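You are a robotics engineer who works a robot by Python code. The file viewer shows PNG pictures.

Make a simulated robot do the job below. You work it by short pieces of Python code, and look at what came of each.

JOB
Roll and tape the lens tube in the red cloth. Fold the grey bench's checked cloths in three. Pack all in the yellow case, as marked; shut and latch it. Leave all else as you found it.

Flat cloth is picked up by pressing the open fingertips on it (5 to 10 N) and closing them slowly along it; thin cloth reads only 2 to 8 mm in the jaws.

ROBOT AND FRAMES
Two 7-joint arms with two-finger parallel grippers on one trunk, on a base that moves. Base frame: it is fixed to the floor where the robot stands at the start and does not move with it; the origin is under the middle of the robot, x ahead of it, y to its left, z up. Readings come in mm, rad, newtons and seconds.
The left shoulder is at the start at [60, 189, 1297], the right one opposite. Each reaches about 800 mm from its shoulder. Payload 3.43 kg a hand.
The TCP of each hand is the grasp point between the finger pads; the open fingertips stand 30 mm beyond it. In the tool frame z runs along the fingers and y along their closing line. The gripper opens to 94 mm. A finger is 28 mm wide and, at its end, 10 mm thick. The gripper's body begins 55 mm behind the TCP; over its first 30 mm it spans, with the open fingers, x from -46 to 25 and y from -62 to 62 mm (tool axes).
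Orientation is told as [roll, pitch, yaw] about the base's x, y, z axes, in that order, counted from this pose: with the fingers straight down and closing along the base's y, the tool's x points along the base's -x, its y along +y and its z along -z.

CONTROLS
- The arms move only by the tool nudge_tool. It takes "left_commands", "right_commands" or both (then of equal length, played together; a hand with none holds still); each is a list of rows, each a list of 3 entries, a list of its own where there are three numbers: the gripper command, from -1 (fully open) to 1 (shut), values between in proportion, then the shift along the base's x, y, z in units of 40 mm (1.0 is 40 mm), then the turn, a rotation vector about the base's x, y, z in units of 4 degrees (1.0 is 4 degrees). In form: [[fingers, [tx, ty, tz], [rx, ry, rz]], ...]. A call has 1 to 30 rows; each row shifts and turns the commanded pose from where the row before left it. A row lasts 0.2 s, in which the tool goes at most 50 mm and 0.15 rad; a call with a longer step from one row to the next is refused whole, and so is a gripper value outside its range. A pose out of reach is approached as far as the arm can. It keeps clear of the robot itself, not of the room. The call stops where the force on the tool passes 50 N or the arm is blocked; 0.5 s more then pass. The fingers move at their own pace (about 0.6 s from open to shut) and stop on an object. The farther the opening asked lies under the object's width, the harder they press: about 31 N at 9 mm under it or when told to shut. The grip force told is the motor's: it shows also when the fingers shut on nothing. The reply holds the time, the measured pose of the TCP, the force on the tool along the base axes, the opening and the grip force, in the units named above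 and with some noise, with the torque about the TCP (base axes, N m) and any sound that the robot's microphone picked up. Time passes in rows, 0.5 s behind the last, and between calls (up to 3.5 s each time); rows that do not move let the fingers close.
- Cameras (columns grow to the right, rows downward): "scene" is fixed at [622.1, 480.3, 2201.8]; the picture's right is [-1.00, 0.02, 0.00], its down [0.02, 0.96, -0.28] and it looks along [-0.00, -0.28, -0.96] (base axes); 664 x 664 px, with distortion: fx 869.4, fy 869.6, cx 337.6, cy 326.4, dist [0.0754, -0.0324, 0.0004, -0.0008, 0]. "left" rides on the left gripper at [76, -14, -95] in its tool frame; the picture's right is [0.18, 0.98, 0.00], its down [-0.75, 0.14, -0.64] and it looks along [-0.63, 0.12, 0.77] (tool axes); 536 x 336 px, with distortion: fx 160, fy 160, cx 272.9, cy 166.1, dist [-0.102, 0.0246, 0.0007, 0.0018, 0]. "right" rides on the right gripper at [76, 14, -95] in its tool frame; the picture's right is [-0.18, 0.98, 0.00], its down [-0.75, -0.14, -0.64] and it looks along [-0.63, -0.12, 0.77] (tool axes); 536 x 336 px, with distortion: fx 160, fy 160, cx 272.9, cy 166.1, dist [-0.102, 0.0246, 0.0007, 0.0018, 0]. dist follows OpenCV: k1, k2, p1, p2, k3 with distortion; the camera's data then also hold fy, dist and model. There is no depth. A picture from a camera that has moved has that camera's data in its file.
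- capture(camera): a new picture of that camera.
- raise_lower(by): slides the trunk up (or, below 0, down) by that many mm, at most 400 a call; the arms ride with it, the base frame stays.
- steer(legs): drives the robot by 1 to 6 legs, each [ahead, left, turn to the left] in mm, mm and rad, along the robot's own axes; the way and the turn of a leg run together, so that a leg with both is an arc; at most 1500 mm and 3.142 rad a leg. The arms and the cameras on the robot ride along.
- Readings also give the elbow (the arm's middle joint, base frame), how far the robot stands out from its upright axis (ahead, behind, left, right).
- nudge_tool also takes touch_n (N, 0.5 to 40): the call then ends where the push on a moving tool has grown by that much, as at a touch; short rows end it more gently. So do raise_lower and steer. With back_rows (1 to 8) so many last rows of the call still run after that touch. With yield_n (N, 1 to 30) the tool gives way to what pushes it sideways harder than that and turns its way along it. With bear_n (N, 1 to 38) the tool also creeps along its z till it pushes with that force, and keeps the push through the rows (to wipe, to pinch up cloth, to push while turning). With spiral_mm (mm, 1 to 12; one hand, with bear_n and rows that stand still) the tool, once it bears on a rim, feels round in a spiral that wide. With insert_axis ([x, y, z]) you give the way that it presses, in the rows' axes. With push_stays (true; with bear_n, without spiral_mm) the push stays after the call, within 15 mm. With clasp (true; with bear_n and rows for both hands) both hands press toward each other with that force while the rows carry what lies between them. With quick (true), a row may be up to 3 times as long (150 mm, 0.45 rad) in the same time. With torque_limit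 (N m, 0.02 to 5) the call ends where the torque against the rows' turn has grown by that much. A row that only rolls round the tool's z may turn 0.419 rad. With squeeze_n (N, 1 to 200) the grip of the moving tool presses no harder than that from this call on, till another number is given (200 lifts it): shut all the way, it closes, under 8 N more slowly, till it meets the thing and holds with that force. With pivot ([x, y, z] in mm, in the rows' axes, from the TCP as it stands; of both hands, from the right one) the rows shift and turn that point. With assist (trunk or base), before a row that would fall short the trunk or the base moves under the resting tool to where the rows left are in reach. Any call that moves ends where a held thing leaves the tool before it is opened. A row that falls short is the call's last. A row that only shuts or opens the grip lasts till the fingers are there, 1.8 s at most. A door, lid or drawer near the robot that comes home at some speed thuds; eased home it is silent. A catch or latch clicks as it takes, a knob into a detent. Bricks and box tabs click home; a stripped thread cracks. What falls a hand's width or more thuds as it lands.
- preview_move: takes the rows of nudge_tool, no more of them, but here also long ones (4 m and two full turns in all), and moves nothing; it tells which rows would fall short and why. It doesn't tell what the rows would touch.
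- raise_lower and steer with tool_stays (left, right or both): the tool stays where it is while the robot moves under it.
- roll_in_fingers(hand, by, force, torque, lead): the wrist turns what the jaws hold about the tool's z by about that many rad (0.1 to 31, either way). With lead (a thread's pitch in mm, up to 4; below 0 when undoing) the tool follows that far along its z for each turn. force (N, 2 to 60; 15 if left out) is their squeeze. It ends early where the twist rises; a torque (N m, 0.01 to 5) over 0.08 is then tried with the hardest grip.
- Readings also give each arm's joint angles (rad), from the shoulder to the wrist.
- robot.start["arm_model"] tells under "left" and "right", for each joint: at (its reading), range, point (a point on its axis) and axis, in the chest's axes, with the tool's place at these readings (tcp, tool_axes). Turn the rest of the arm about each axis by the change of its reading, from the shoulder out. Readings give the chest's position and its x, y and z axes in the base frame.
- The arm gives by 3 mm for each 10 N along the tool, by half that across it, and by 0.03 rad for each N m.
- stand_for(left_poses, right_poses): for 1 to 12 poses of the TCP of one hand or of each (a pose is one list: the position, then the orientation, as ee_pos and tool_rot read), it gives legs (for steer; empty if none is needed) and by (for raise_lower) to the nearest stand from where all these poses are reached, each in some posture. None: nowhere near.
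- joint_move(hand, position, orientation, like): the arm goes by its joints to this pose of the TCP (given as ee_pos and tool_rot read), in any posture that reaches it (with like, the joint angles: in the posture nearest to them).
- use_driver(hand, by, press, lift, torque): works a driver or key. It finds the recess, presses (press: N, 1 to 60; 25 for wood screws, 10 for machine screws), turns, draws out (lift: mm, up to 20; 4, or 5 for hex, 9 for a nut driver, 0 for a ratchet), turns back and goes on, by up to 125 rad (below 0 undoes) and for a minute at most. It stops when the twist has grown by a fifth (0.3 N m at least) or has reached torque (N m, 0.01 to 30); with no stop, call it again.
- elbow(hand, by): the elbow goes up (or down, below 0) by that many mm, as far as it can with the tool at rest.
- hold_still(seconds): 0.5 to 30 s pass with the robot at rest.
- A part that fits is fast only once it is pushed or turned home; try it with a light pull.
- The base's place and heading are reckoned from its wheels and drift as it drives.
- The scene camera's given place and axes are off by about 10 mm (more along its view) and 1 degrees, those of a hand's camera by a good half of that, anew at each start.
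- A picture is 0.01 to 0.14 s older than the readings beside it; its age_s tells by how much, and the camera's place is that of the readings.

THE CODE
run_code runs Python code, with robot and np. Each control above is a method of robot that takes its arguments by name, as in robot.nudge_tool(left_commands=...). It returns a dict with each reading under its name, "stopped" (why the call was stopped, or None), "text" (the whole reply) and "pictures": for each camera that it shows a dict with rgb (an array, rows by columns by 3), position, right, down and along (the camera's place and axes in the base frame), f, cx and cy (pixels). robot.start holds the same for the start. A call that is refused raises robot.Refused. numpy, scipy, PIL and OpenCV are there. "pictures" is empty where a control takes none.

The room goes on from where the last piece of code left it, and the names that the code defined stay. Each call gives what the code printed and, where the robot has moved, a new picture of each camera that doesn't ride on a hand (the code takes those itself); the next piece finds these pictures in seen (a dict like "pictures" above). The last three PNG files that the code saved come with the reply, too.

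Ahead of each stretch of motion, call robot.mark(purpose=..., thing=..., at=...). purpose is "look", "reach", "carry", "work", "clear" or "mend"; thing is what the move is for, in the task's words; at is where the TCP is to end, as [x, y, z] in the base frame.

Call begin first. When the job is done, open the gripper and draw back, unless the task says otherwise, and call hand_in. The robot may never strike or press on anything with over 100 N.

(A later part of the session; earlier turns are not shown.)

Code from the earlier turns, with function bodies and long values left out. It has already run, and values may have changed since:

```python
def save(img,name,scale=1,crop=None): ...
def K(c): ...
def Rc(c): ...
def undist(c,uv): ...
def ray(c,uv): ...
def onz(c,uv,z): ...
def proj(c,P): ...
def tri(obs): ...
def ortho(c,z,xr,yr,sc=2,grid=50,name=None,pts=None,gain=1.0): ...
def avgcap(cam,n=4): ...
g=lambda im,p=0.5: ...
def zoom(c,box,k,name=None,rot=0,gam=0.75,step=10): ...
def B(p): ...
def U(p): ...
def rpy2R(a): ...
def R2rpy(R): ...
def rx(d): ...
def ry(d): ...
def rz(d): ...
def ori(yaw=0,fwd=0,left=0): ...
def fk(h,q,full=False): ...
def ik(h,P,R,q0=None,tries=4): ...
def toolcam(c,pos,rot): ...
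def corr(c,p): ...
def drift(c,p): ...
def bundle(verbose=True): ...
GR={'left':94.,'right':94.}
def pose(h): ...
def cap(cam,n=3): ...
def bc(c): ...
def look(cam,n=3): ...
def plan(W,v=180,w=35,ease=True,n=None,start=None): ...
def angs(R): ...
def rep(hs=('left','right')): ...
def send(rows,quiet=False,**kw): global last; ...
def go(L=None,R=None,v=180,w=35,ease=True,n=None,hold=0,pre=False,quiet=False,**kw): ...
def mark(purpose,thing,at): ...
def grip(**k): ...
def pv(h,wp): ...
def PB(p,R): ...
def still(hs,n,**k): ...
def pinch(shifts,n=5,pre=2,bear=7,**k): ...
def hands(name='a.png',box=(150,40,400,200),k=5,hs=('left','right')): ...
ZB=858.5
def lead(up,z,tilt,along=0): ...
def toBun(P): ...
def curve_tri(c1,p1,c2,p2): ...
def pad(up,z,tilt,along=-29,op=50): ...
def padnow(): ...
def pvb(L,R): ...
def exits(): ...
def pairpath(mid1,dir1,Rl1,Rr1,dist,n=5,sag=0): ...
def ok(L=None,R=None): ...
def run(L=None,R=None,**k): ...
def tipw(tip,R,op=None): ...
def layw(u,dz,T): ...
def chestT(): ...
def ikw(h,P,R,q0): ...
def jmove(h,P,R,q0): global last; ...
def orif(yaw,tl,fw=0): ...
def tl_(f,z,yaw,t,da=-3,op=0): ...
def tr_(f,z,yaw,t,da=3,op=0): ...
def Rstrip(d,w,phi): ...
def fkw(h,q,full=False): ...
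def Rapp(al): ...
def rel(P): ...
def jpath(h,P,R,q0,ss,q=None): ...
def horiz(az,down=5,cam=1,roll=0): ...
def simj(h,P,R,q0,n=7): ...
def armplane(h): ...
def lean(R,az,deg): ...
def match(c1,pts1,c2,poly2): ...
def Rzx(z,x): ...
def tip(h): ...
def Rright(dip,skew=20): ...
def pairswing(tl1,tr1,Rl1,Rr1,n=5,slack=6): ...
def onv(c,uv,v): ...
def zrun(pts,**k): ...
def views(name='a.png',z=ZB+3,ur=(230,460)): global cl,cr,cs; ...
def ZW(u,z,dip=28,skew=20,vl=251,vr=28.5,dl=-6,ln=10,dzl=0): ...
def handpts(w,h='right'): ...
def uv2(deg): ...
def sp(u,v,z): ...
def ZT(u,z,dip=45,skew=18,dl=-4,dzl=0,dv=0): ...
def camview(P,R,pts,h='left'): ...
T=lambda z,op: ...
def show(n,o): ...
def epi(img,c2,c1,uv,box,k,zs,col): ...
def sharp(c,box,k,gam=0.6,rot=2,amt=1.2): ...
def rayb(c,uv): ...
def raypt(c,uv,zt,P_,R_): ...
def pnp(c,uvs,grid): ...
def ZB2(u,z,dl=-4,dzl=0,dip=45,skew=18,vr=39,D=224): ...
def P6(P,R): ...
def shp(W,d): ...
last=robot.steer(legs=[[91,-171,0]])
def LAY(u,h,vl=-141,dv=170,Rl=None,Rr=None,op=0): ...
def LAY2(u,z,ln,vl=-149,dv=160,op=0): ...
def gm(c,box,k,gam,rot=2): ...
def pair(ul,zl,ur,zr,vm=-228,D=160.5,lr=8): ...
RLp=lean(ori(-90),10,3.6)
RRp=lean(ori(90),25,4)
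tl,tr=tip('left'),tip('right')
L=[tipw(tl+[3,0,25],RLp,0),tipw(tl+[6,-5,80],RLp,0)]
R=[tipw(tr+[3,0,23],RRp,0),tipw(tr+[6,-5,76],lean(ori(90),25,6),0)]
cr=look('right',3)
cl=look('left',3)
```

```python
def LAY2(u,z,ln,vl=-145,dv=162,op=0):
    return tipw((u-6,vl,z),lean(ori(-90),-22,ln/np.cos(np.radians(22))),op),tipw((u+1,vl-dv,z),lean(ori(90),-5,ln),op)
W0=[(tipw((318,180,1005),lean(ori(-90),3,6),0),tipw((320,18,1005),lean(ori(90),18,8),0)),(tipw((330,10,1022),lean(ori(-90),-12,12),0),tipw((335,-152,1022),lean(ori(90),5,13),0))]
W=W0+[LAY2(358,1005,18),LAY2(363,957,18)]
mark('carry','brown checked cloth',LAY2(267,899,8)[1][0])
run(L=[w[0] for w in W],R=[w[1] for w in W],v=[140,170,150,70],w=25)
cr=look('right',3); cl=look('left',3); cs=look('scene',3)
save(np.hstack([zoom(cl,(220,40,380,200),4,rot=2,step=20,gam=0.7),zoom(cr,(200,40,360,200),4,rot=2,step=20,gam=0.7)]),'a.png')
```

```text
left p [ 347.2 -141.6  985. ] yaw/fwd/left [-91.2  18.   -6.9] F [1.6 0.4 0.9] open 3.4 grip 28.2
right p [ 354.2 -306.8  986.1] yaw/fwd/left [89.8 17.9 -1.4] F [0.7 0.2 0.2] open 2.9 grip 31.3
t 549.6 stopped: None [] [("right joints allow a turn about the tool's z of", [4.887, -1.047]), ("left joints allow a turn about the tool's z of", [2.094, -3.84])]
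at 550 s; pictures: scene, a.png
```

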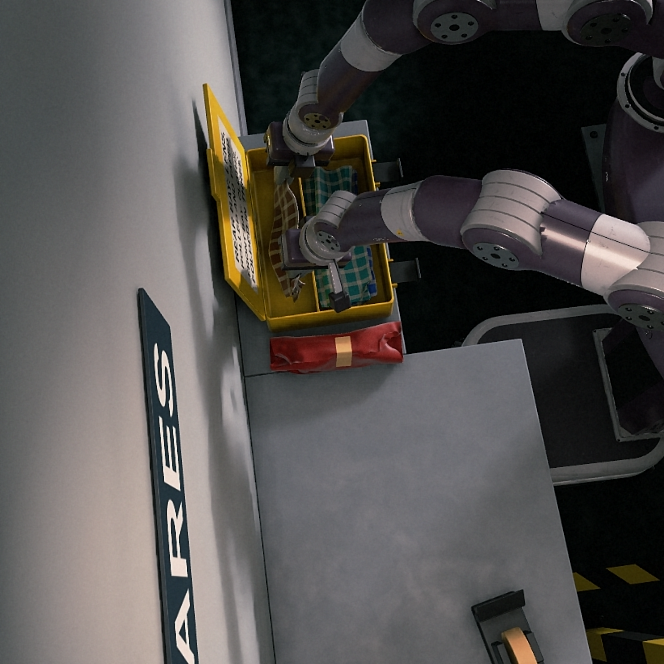

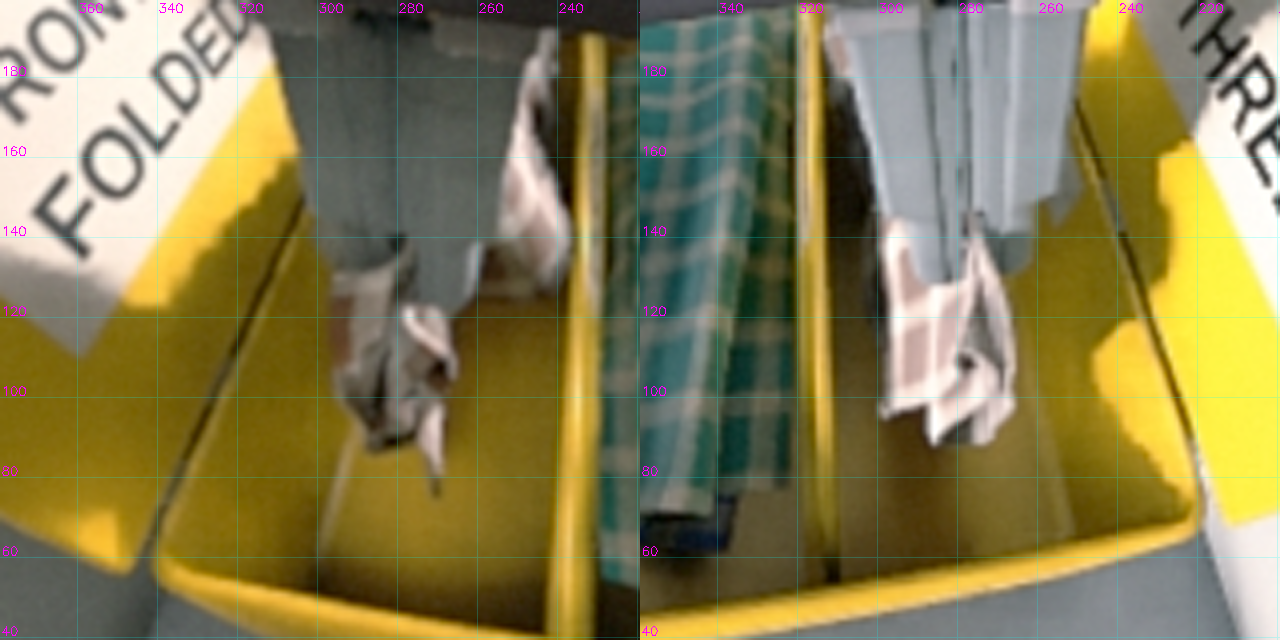

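```python
cr_case=look('right',5); cl_case=look('left',5)
W=[LAY2(358,941,18),LAY2(338,934,17),LAY2(310,929,14),LAY2(286,916,11),LAY2(267,899,8)]
run(L=[w[0] for w in W],R=[w[1] for w in W],v=[45,45,50,45,35],w=25)
cr=look('right',3); cl=look('left',3); cs=look('scene',3)
save(np.hstack([zoom(cl,(200,40,380,200),4,rot=2,step=20,gam=0.6),zoom(cr,(180,40,360,200),4,rot=2,step=20,gam=0.55)]),'a.png')
ortho(cs,900,(190,430),(-390,-60),3,grid=20,gain=1.7,name='b.png')
```

```text
left p [ 256.8 -142.7  928.5] yaw/fwd/left [-90.    8.1  -3.7] F [1.1 0.4 1.1] open 3.4 grip 27.6
right p [ 264.3 -306.8  929.1] yaw/fwd/left [89.9  8.3 -0.6] F [0.7 0.4 0.1] open 2.9 grip 31.2
t 553.4 stopped: None [] [("right joints allow a turn about the tool's z of", [5.061, -1.047]), ("left joints allow a turn about the tool's z of", [2.094, -3.84])]
at 553 s; pictures: scene, a.png, b.png
```

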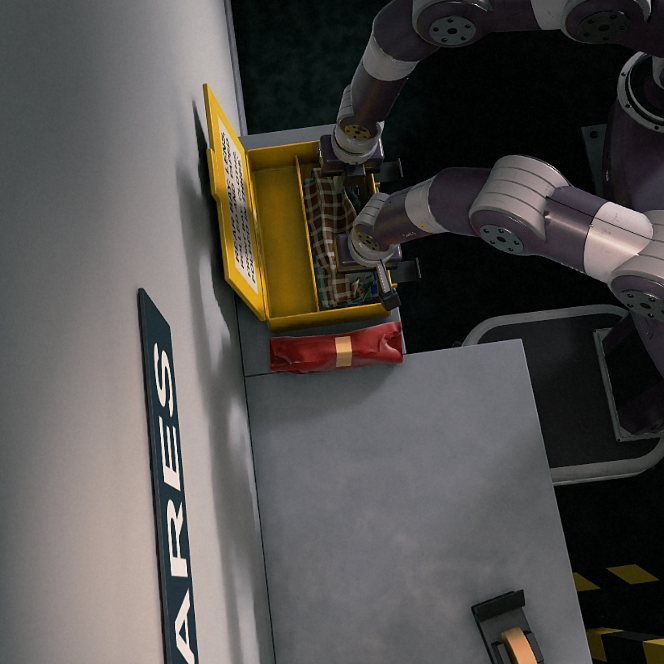

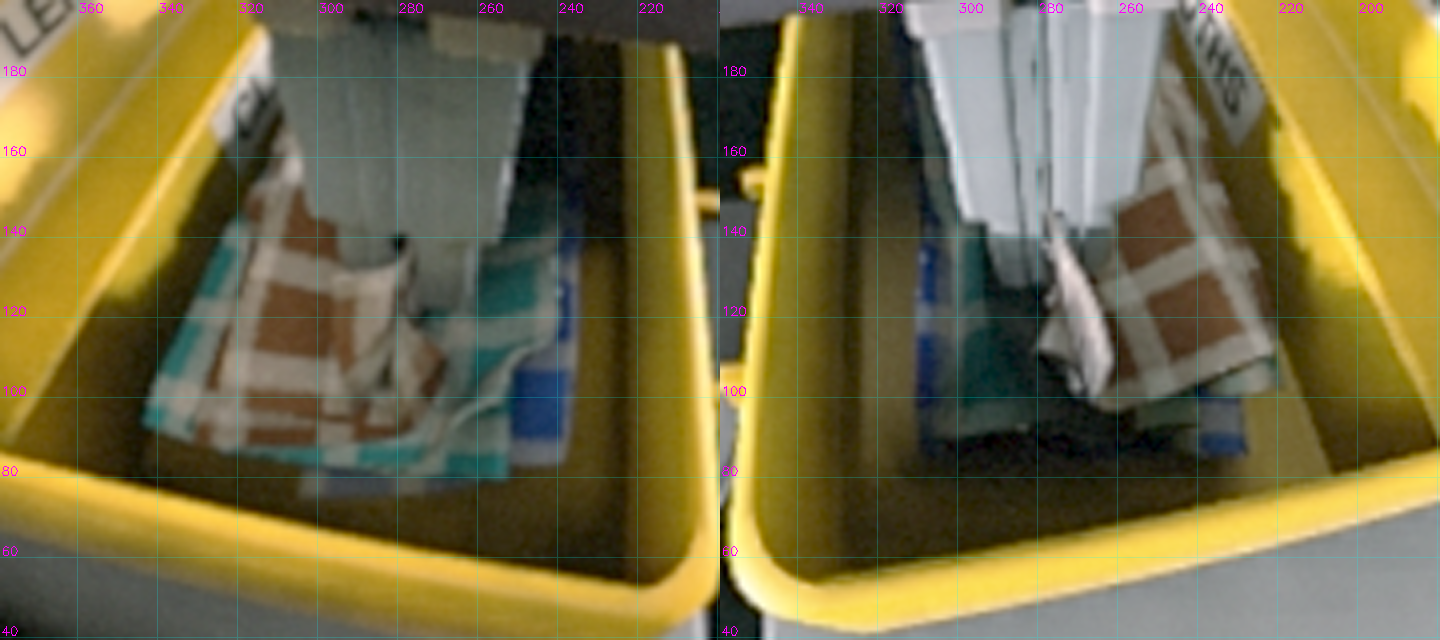

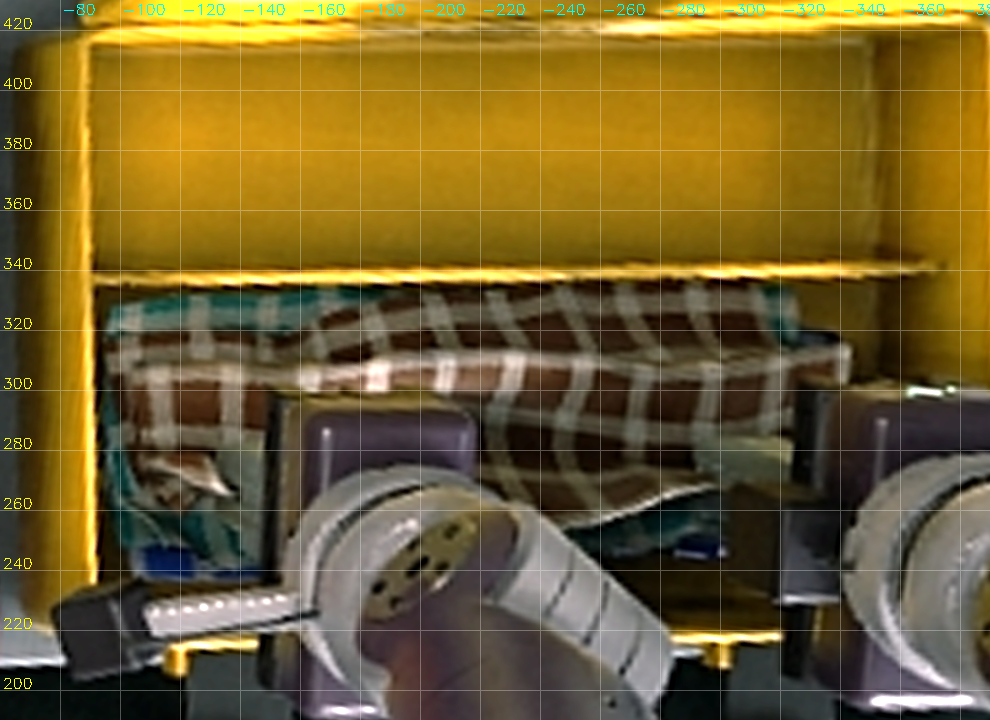

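```python
tl,tr=tip('left'),tip('right'); Rl,Rr=pose('left')[1],pose('right')[1]
L=[tipw(tl+[-7,0,3],Rl,20),tipw(tl+[-13,0,32],Rl,24),tipw((245,-112,990),Rl,28)]
R=[tipw(tr+[-7,0,3],Rr,20),tipw(tr+[-13,0,32],Rr,24),tipw((258,-275,990),Rr,36)]
mark('clear','brown checked cloth',R[-1][0])
run(L=L,R=R,v=[12,45,110])
cr=look('right',4); cl=look('left',4); cs=look('scene',3)
save(np.hstack([zoom(cl,(220,50,360,190),5,rot=2,step=20,gam=0.7),zoom(cr,(200,40,340,180),5,rot=2,step=20,gam=0.6)]),'a.png')
save(np.hstack([ortho(cl,900,(215,345),(-240,-85),5,grid=20,gain=1.4),ortho(cr,900,(215,345),(-375,-220),5,grid=20,gain=1.5)]),'b.png')
```

```text
left p [ 240.9 -109.7 1019.8] yaw/fwd/left [-90.1   8.   -3.5] F [1.2 0.8 0.9] open 26.8 grip 0.1
right p [ 253.  -274.5 1019.1] yaw/fwd/left [89.9  8.1 -0.8] F [0.6 0.  0. ] open 36.4 grip 0.0
t 556.3 stopped: None [] [("right joints allow a turn about the tool's z of", [4.712, -1.222]), ("left joints allow a turn about the tool's z of", [2.094, -3.84])]
at 556 s; pictures: scene, a.png, b.png
```

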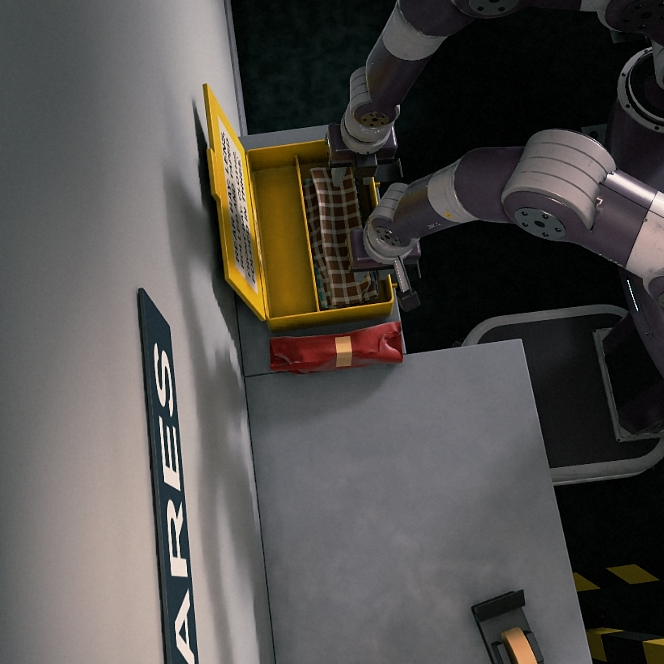

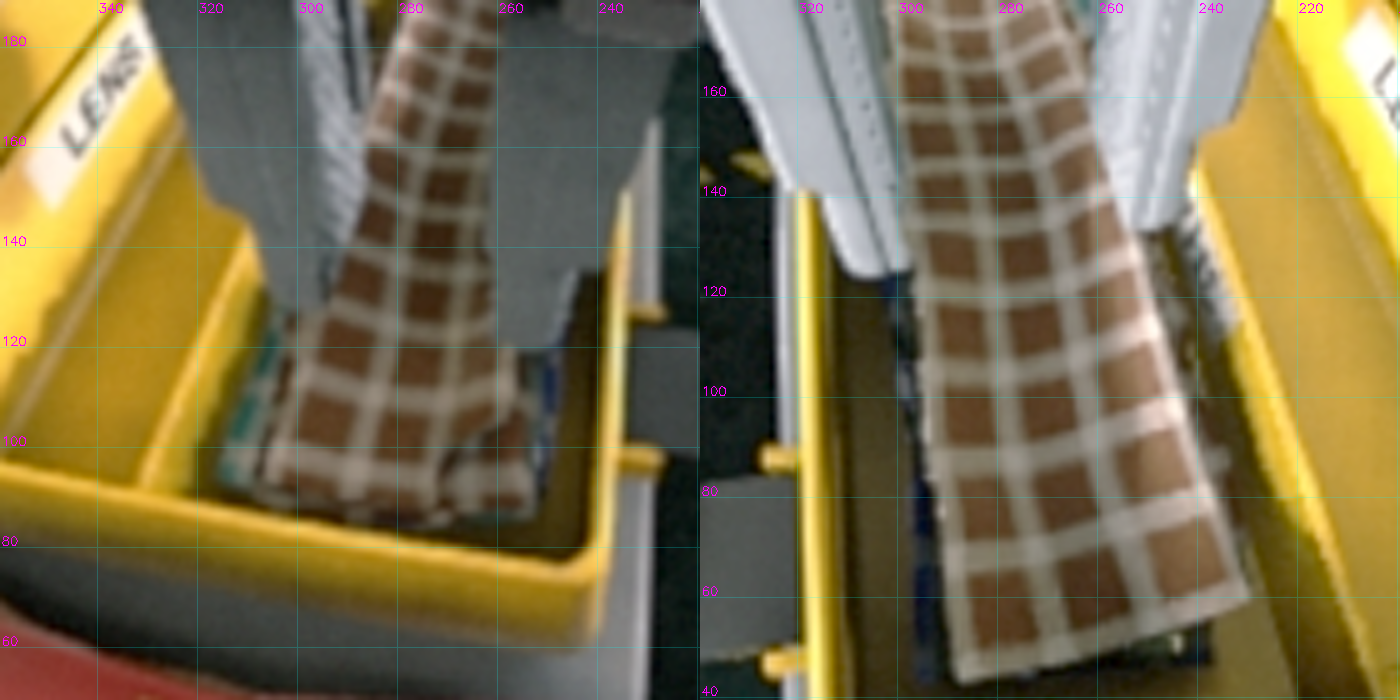

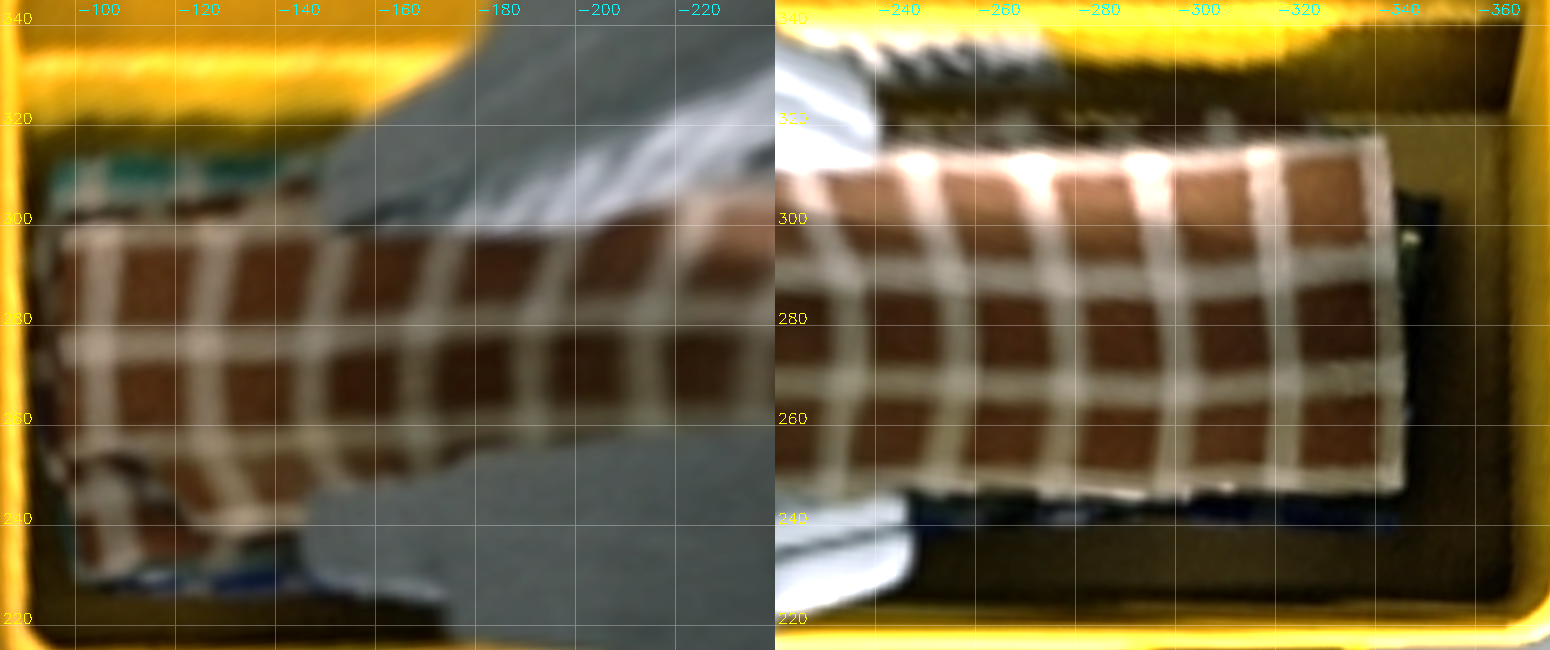

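```python
cr=look('right',6)
save(np.hstack([zoom(cr_case,(190,40,340,190),5,rot=2,step=10,gam=0.8),zoom(cr,(130,40,280,190),5,rot=2,step=10,gam=0.8)]),'a.png')
save(np.hstack([zoom(cr_case,(0,0,536,336),1.5.__ceil__(),rot=2,step=50,gam=0.8)[:, 300:],zoom(cr,(0,0,536,336),2,rot=2,step=50,gam=0.8)[:,300:]]),'b.png')
print(cr_case['position'],cr['position'])
```

```text
[ 317.08186843 -377.82138121 1073.13342251] [ 230.85361159 -346.75334296 1110.6659246 ]
at 556 s; pictures: a.png, b.png
```

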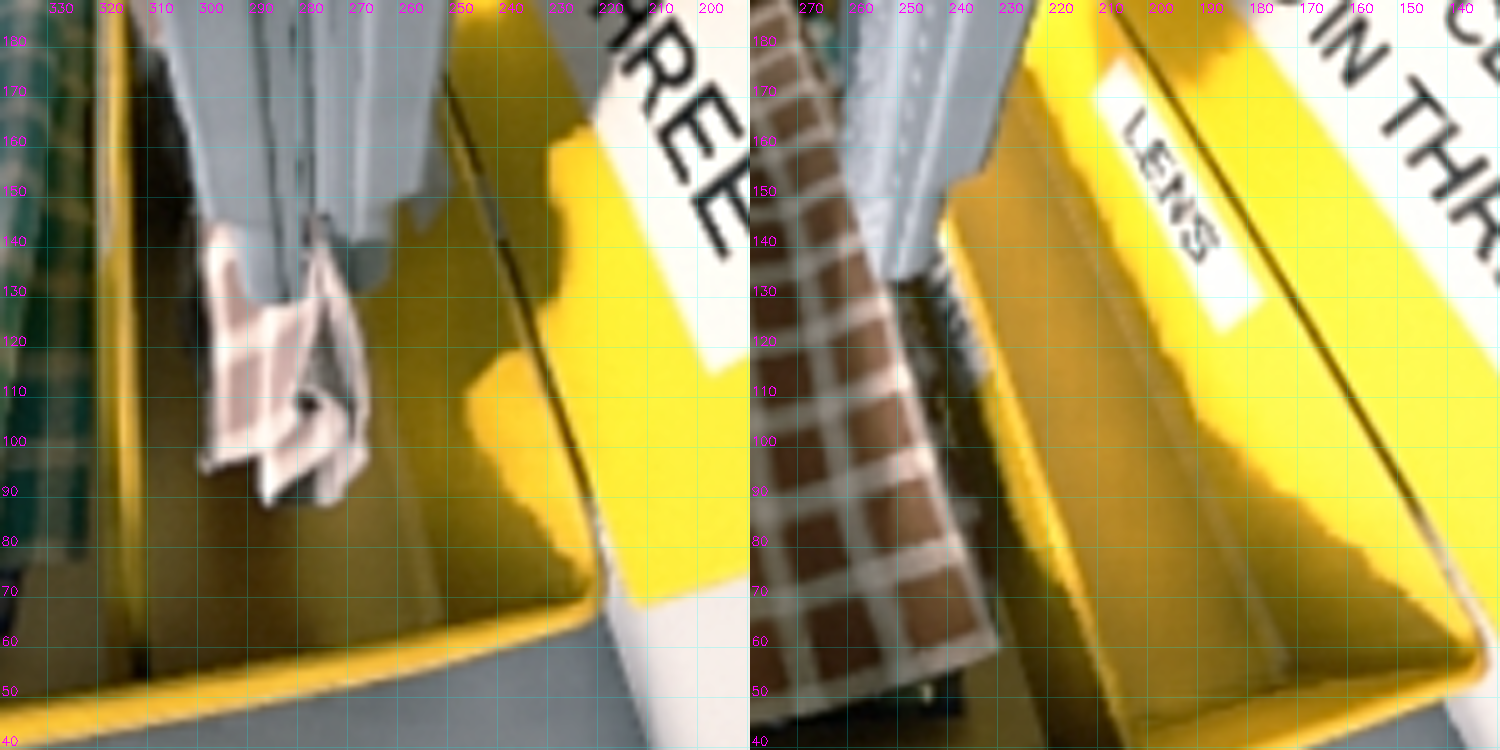

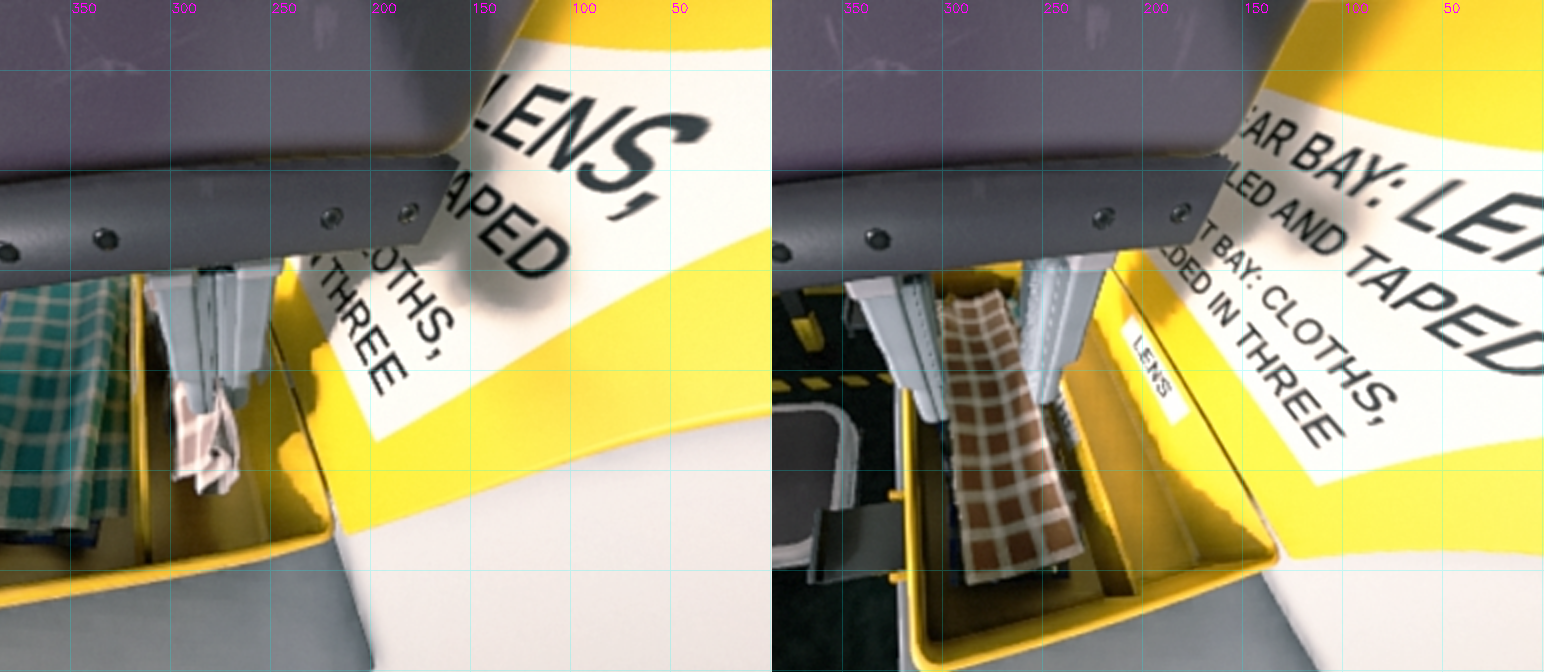

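```python
print('div'); match(cr_case,[(311.5,80),(313,130)],cr,[(205,43),(214.5,70),(226,105),(237,138)])
print('rim'); match(cr_case,[(230.5,115),(241,143)],cr,[(144.5,85),(157,105),(174,135),(203,182)])
print('floor'); match(cr_case,[(254,80),(258,100)],cr,[(173,57),(182,75),(195,105),(213,143)])
print('lid corner',tri([(cr_case,(211.5,67.5)),(cr,(127,56))]),'label',tri([(cr_case,(197,114.5)),(cr,(112,93))]))
print('comma',tri([(cr_case,(78,176)),(cr,(73,122))]), 'D',tri([(cr_case,(110,195)),(cr,(5,143))]))
save(np.hstack([zoom(cr_case,(20,100,220,280),4,rot=2,step=10,gam=1.0),zoom(cr,(0,80,200,260),4,rot=2,step=10,gam=1.0)]),'a.png')
cs=look('scene',5); ortho(cs,885,(190,440),(-100,30),4,grid=10,gain=1.4,name='b.png')
```

```text
div
(311.5, 80) [212.  62.] (array([ 341.5, -344.5,  900. ]), [0.2, 0.2])
(313, 130) [226. 104.] (array([ 341.6, -290.6,  900.7]), [0.3, 0.3])
rim
(230.5, 115) [152.  97.] (array([ 424.4, -325.2,  931.5]), [0.1, 0.1])
(241, 143) [166. 121.] (array([ 419.3, -292.6,  935.9]), [0.1, 0.1])
floor
(254, 80) [180.  70.] (array([ 426.5, -344.3,  852.7]), [0.1, 0.1])
(258, 100) [187.  87.] (array([ 428. , -315.9,  850.5]), [0.3, 0.3])
lid corner (array([ 433.7, -373.1,  924.6]), [0.0, 0.0]) label (array([ 427.9, -342.9,  972.1]), [0.4, 0.4])
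comma (array([ 365. , -350.2, 1057.9]), [16.6, 16.6]) D (array([ 434.5, -329.4, 1052.4]), [1.5, 1.5])
at 556 s; pictures: a.png, b.png
```

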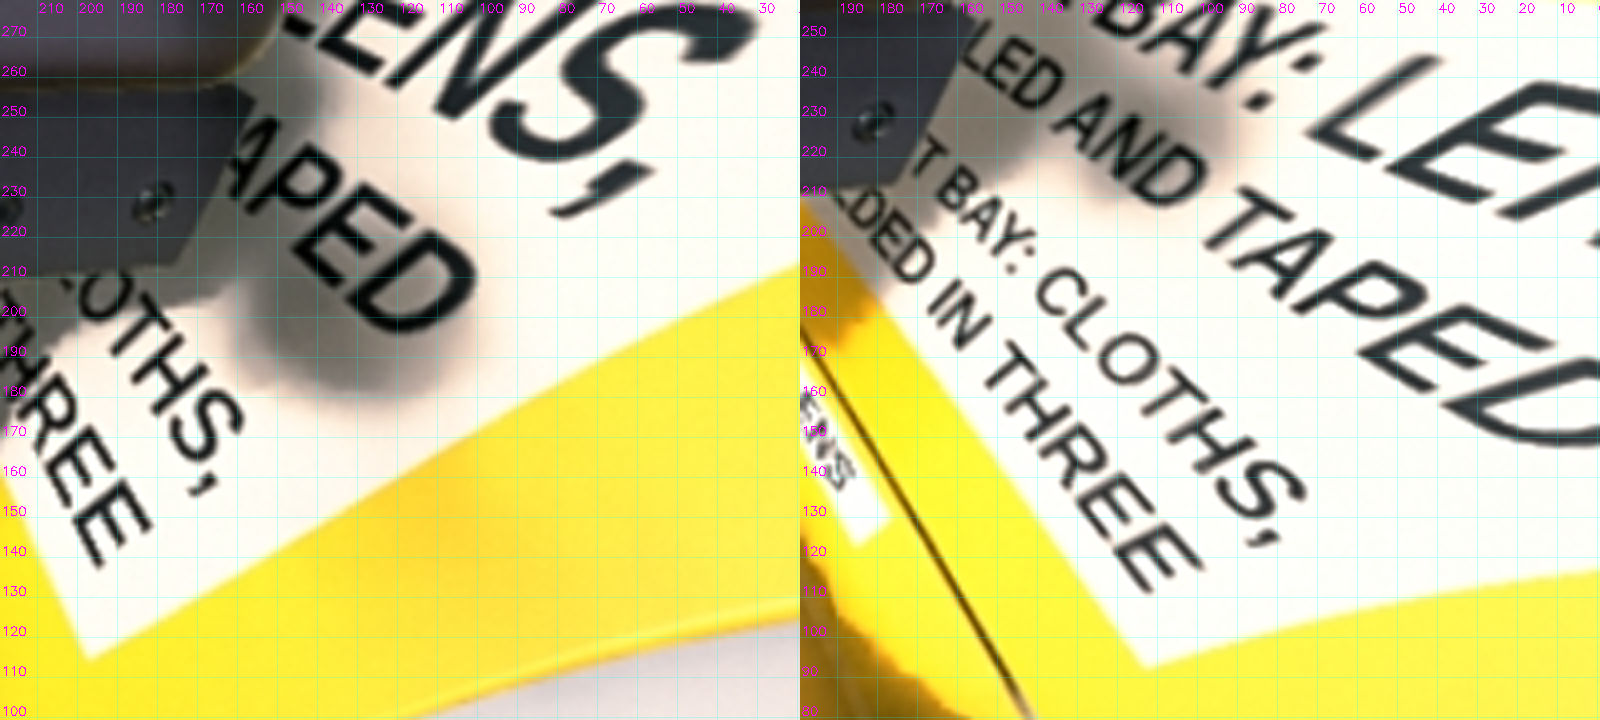

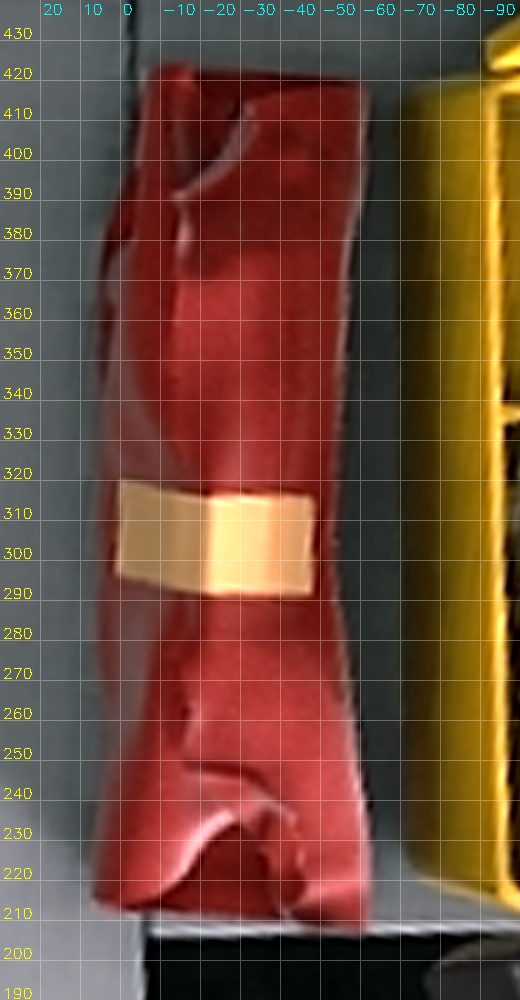

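```python
L=[((215,60,1030),lean(ori(-90),0,6),10),((205,150,1030),lean(ori(-90),0,5),0)]
R=[((290,-130,1005),lean(ori(40),10,4),52),((305,-25,962),ori(0),64)]
mark('reach','lens tube rolled in the red cloth',(305,-25,902))
run(L=L,R=R,v=[170,130],w=50)
print(last['right_joint angles'])
cr=look('right',5)
save(zoom(cr,(190,30,370,210),5,rot=2,step=10,gam=0.8),'a.png')
ortho(cr,885,(200,400),(-100,40),5,grid=10,gain=1.2,name='b.png')
```

```text
left p [ 205.   149.4 1030. ] yaw/fwd/left [-89.9   5.3   0. ] F [1.2 0.8 1.2] open 0.0 grip 23.6
right p [305.4 -24.9 962.5] yaw/fwd/left [ 0.  -0.1 -0.1] F [0.5 0.3 0.3] open 63.4 grip 0.1
t 560.2 stopped: None [] [("right joints allow a turn about the tool's z of", [2.618, -3.316]), ("left joints allow a turn about the tool's z of", [1.396, -4.538])]
[-0.419, 1.227, 0.229, 1.035, -0.003, 0.649, 0.408]
at 560 s; pictures: scene, a.png, b.png
```

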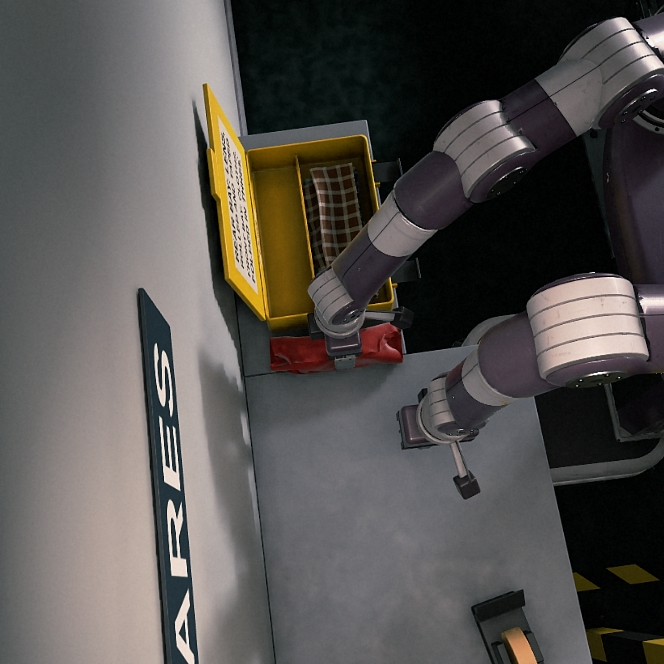

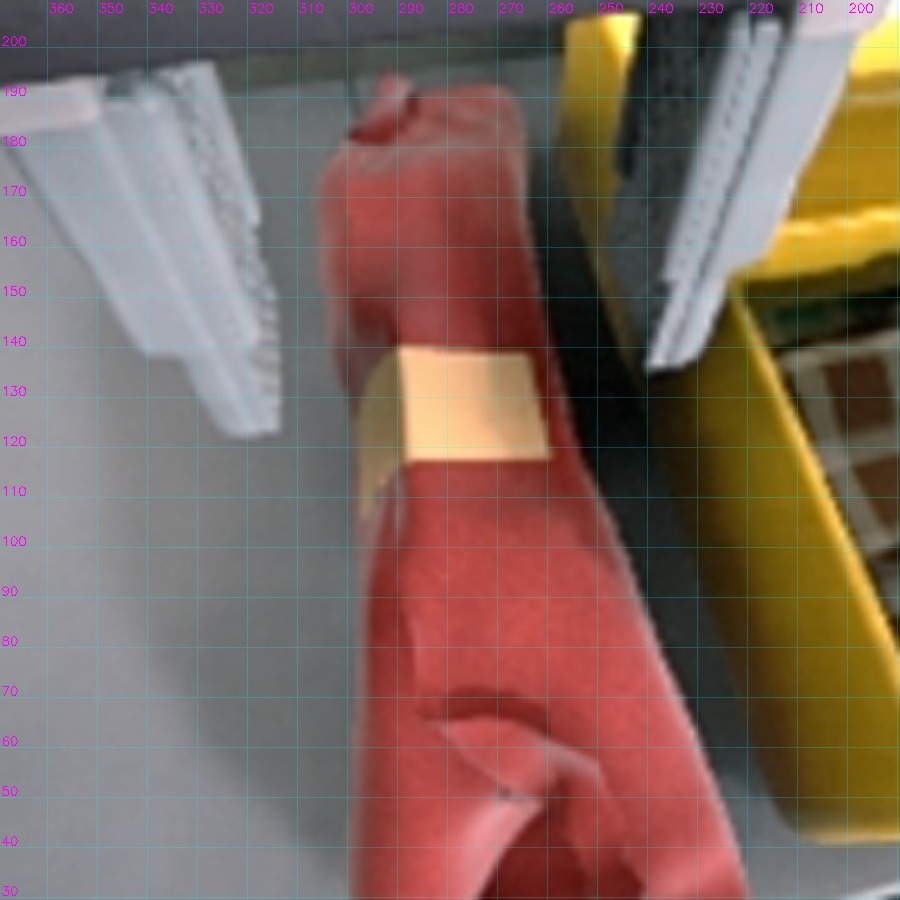

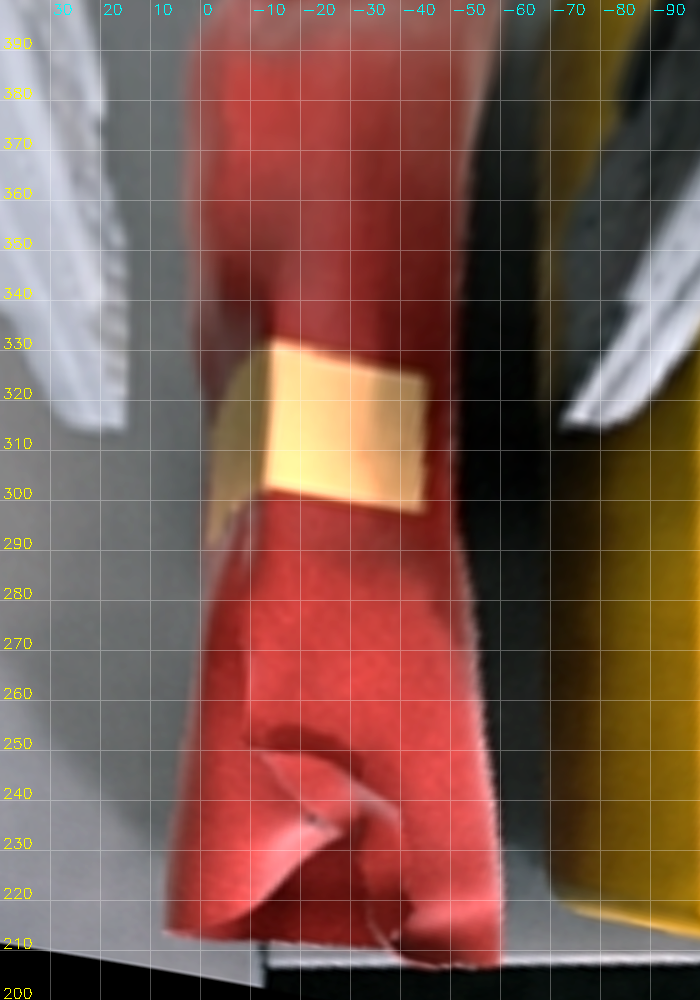

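```python
print('rim outer',onz(cr,(222,148),930).round(1),onz(cr,(192,78),930).round(1),'base',onz(cr,(222,80),ZB).round(1))
run(R=[((305,-26,930),ori(0),60),((305,-26.5,901),ori(0),60)],v=45,touch_n=8)
cr=look('right',3)
a=zoom(cr,(200,70,360,200),5,rot=2,step=10,gam=0.8)
if not last['stopped']:
    grip(right=0,n=2,hold=4,squeeze_n=20)
    cr=look('right',3)
    a=np.hstack([a,zoom(cr,(200,70,360,200),5,rot=2,step=10,gam=0.8)])
save(a,'a.png')
```

```text
rim outer [302.5 -78.3 930. ] [240.2 -78.4 930. ] base [255.2 -80.8 858.5]
right p [304.3 -26.9 900.9] yaw/fwd/left [-0.   0.2  0.1] F [0.5 0.3 0.2] open 60.5 grip 0.0
t 563.2 stopped: None [] [("right joints allow a turn about the tool's z of", [2.618, -3.316])]
right p [304.4 -26.2 900.9] yaw/fwd/left [ 0.  -0.   0.1] F [0.4 0.9 0.1] open 43.6 grip 18.2
t 565.2 stopped: None [] [('left_mean force', [1.19, 0.9, 1.04]), ('right_mean force', [0.35, 0.77, 0.07]), ("right joints allow a turn about the tool's z of", [2.618, -3.316])]
at 565 s; pictures: scene, a.png
```

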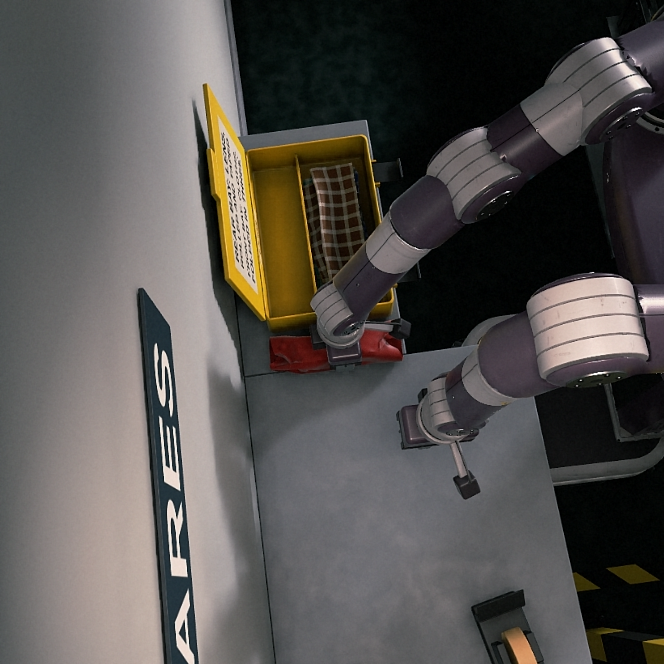

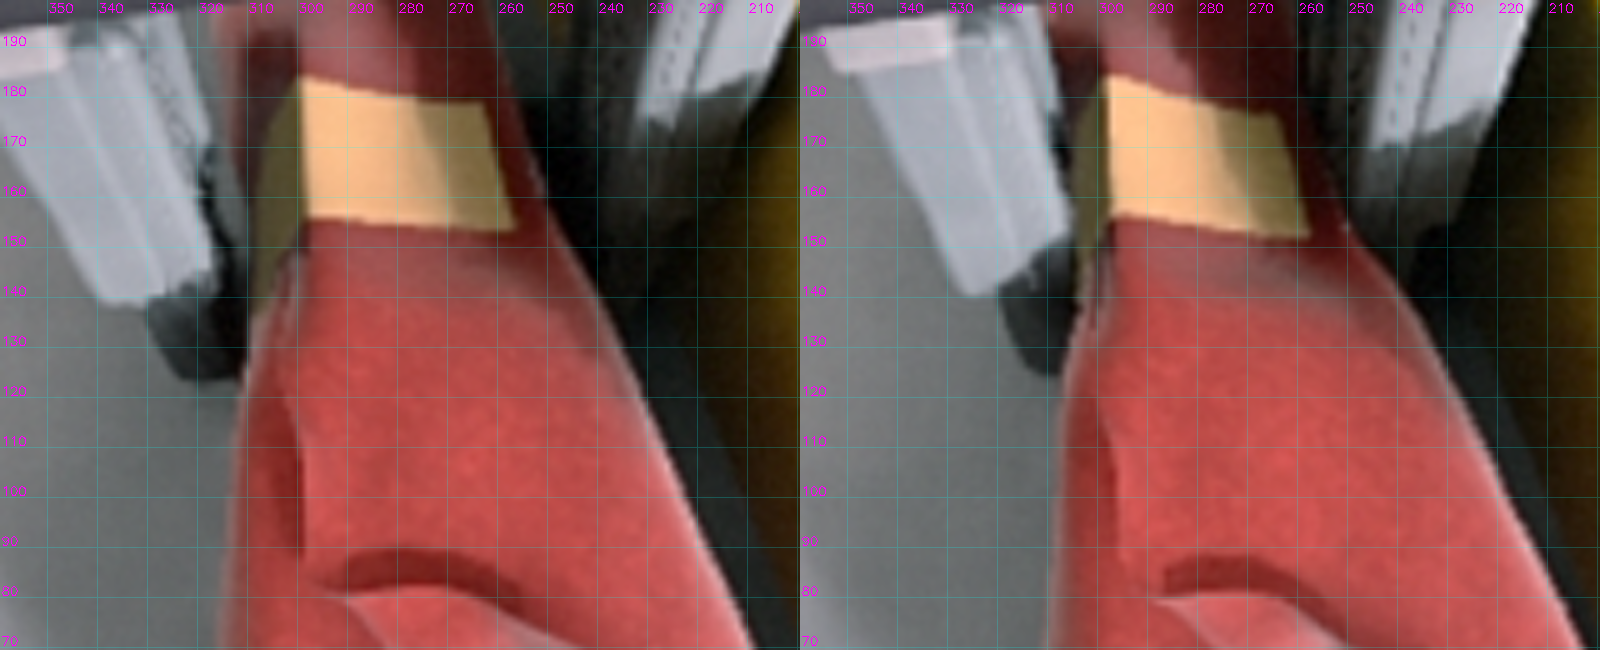

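```python
Rb=lean(ori(90.7),0.7,14)
def rollw(cu,cz,R=None,v=-238,op=0):
    R=Rb if R is None else R
    return (np.array([cu,v,cz])-R[:,2]*19,R,op)
R=[((304.4,-25,935),ori(0),0),((308,-40,1000),ori(12),0),((325,-150,1015),lean(ori(65),0,7),0),rollw(366,985),rollw(377,950)]
mark('carry','lens tube rolled in the red cloth',rollw(378.5,890)[0])
run(R=R,v=[45,90,110,110,60],w=38)
cr=look('right',4); cs=look('scene',3)
save(zoom(cr,(150,0,400,220),4,rot=2,step=10,gam=0.8),'a.png')
ortho(cs,945,(190,470),(-390,-60),3,grid=20,gain=1.5,name='b.png')
print(last['right_joint angles'])
```

```text
right p [ 373.1 -238.1  967.9] yaw/fwd/left [90.6 13.9  0.4] F [ 0.5  0.1 -2.1] open 43.6 grip 17.7
t 571.1 stopped: None [] [("right joints allow a turn about the tool's z of", [4.538, -1.222])]
[0.019, 1.131, 0.318, 1.126, 0.044, 0.323, -1.651]
at 571 s; pictures: scene, a.png, b.png
```

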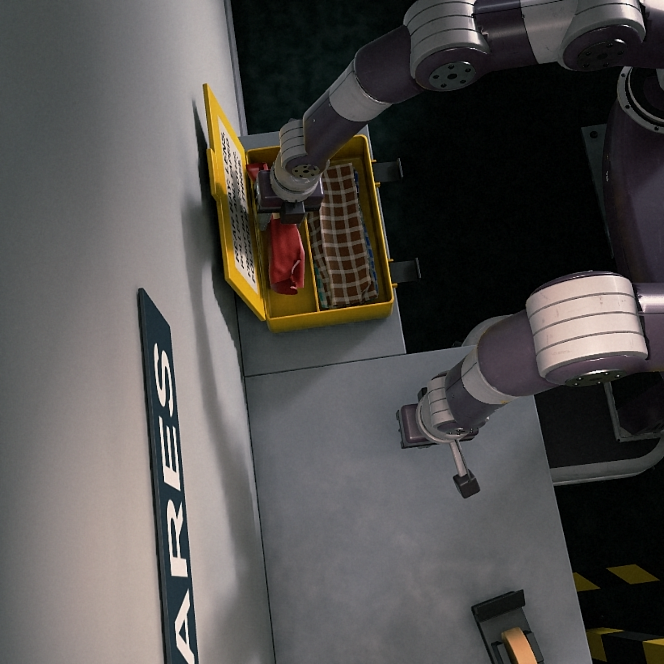

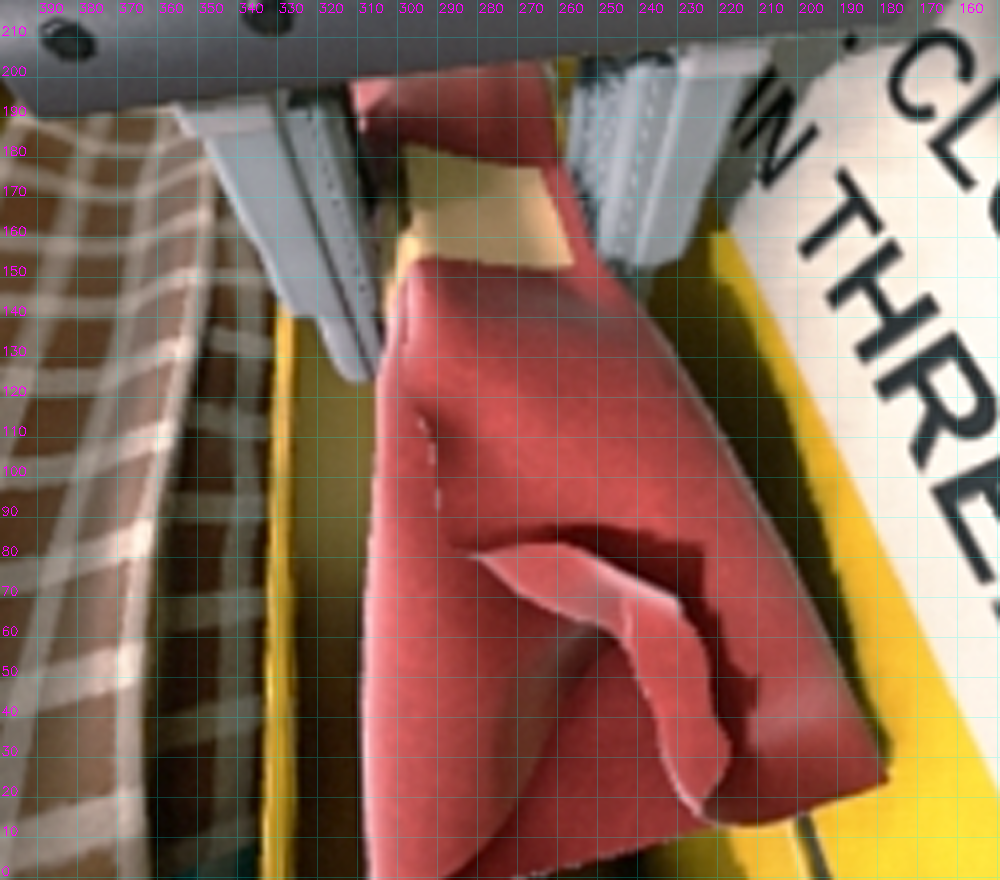

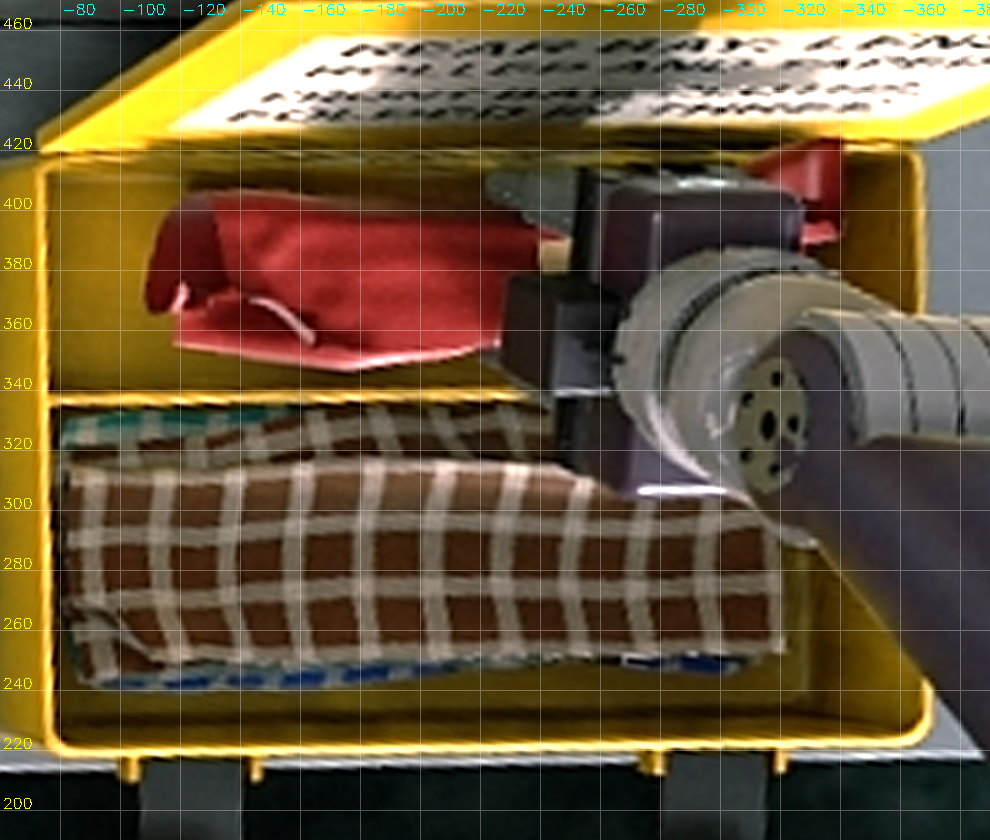

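```python
Rb2=lean(ori(87.5),0.7,15); Rb3=lean(ori(89.5),0.7,14)
R=[rollw(374,942,Rb2),rollw(375,920,Rb2),rollw(378.5,904,Rb3),rollw(378.5,884,Rb3)]
run(R=R,v=22,touch_n=5)
P_,R_=pose('right'); print('roll centre',P_+R_[:,2]*19)
cr=look('right',4); cs=look('scene',3)
save(zoom(cr,(150,0,400,220),4,rot=2,step=10,gam=0.7),'a.png')
ortho(cs,900,(190,470),(-390,-60),3,grid=20,gain=1.5,name='b.png')
```

```text
right p [ 375.3 -238.3  911. ] yaw/fwd/left [89.8 14.   0.2] F [ 3.1 -0.4 -2.3] open 43.6 grip 18.8
t 575.2 stopped: stopped in row 17 (right hand): the force on the tool changed by as much as was asked; the commanded pose now lies on the row's line, as far along as the tool got [] [("right joints allow a turn about the tool's z of", [4.538, -1.396]), ('stopped in row 17 (right hand)', "the force on the tool changed by as much as was asked; the commanded pose now lies on the row's line, as far along as the tool got")]
roll centre [ 379.87839012 -238.25298124  892.56293897]
at 575 s; pictures: scene, a.png, b.png
```

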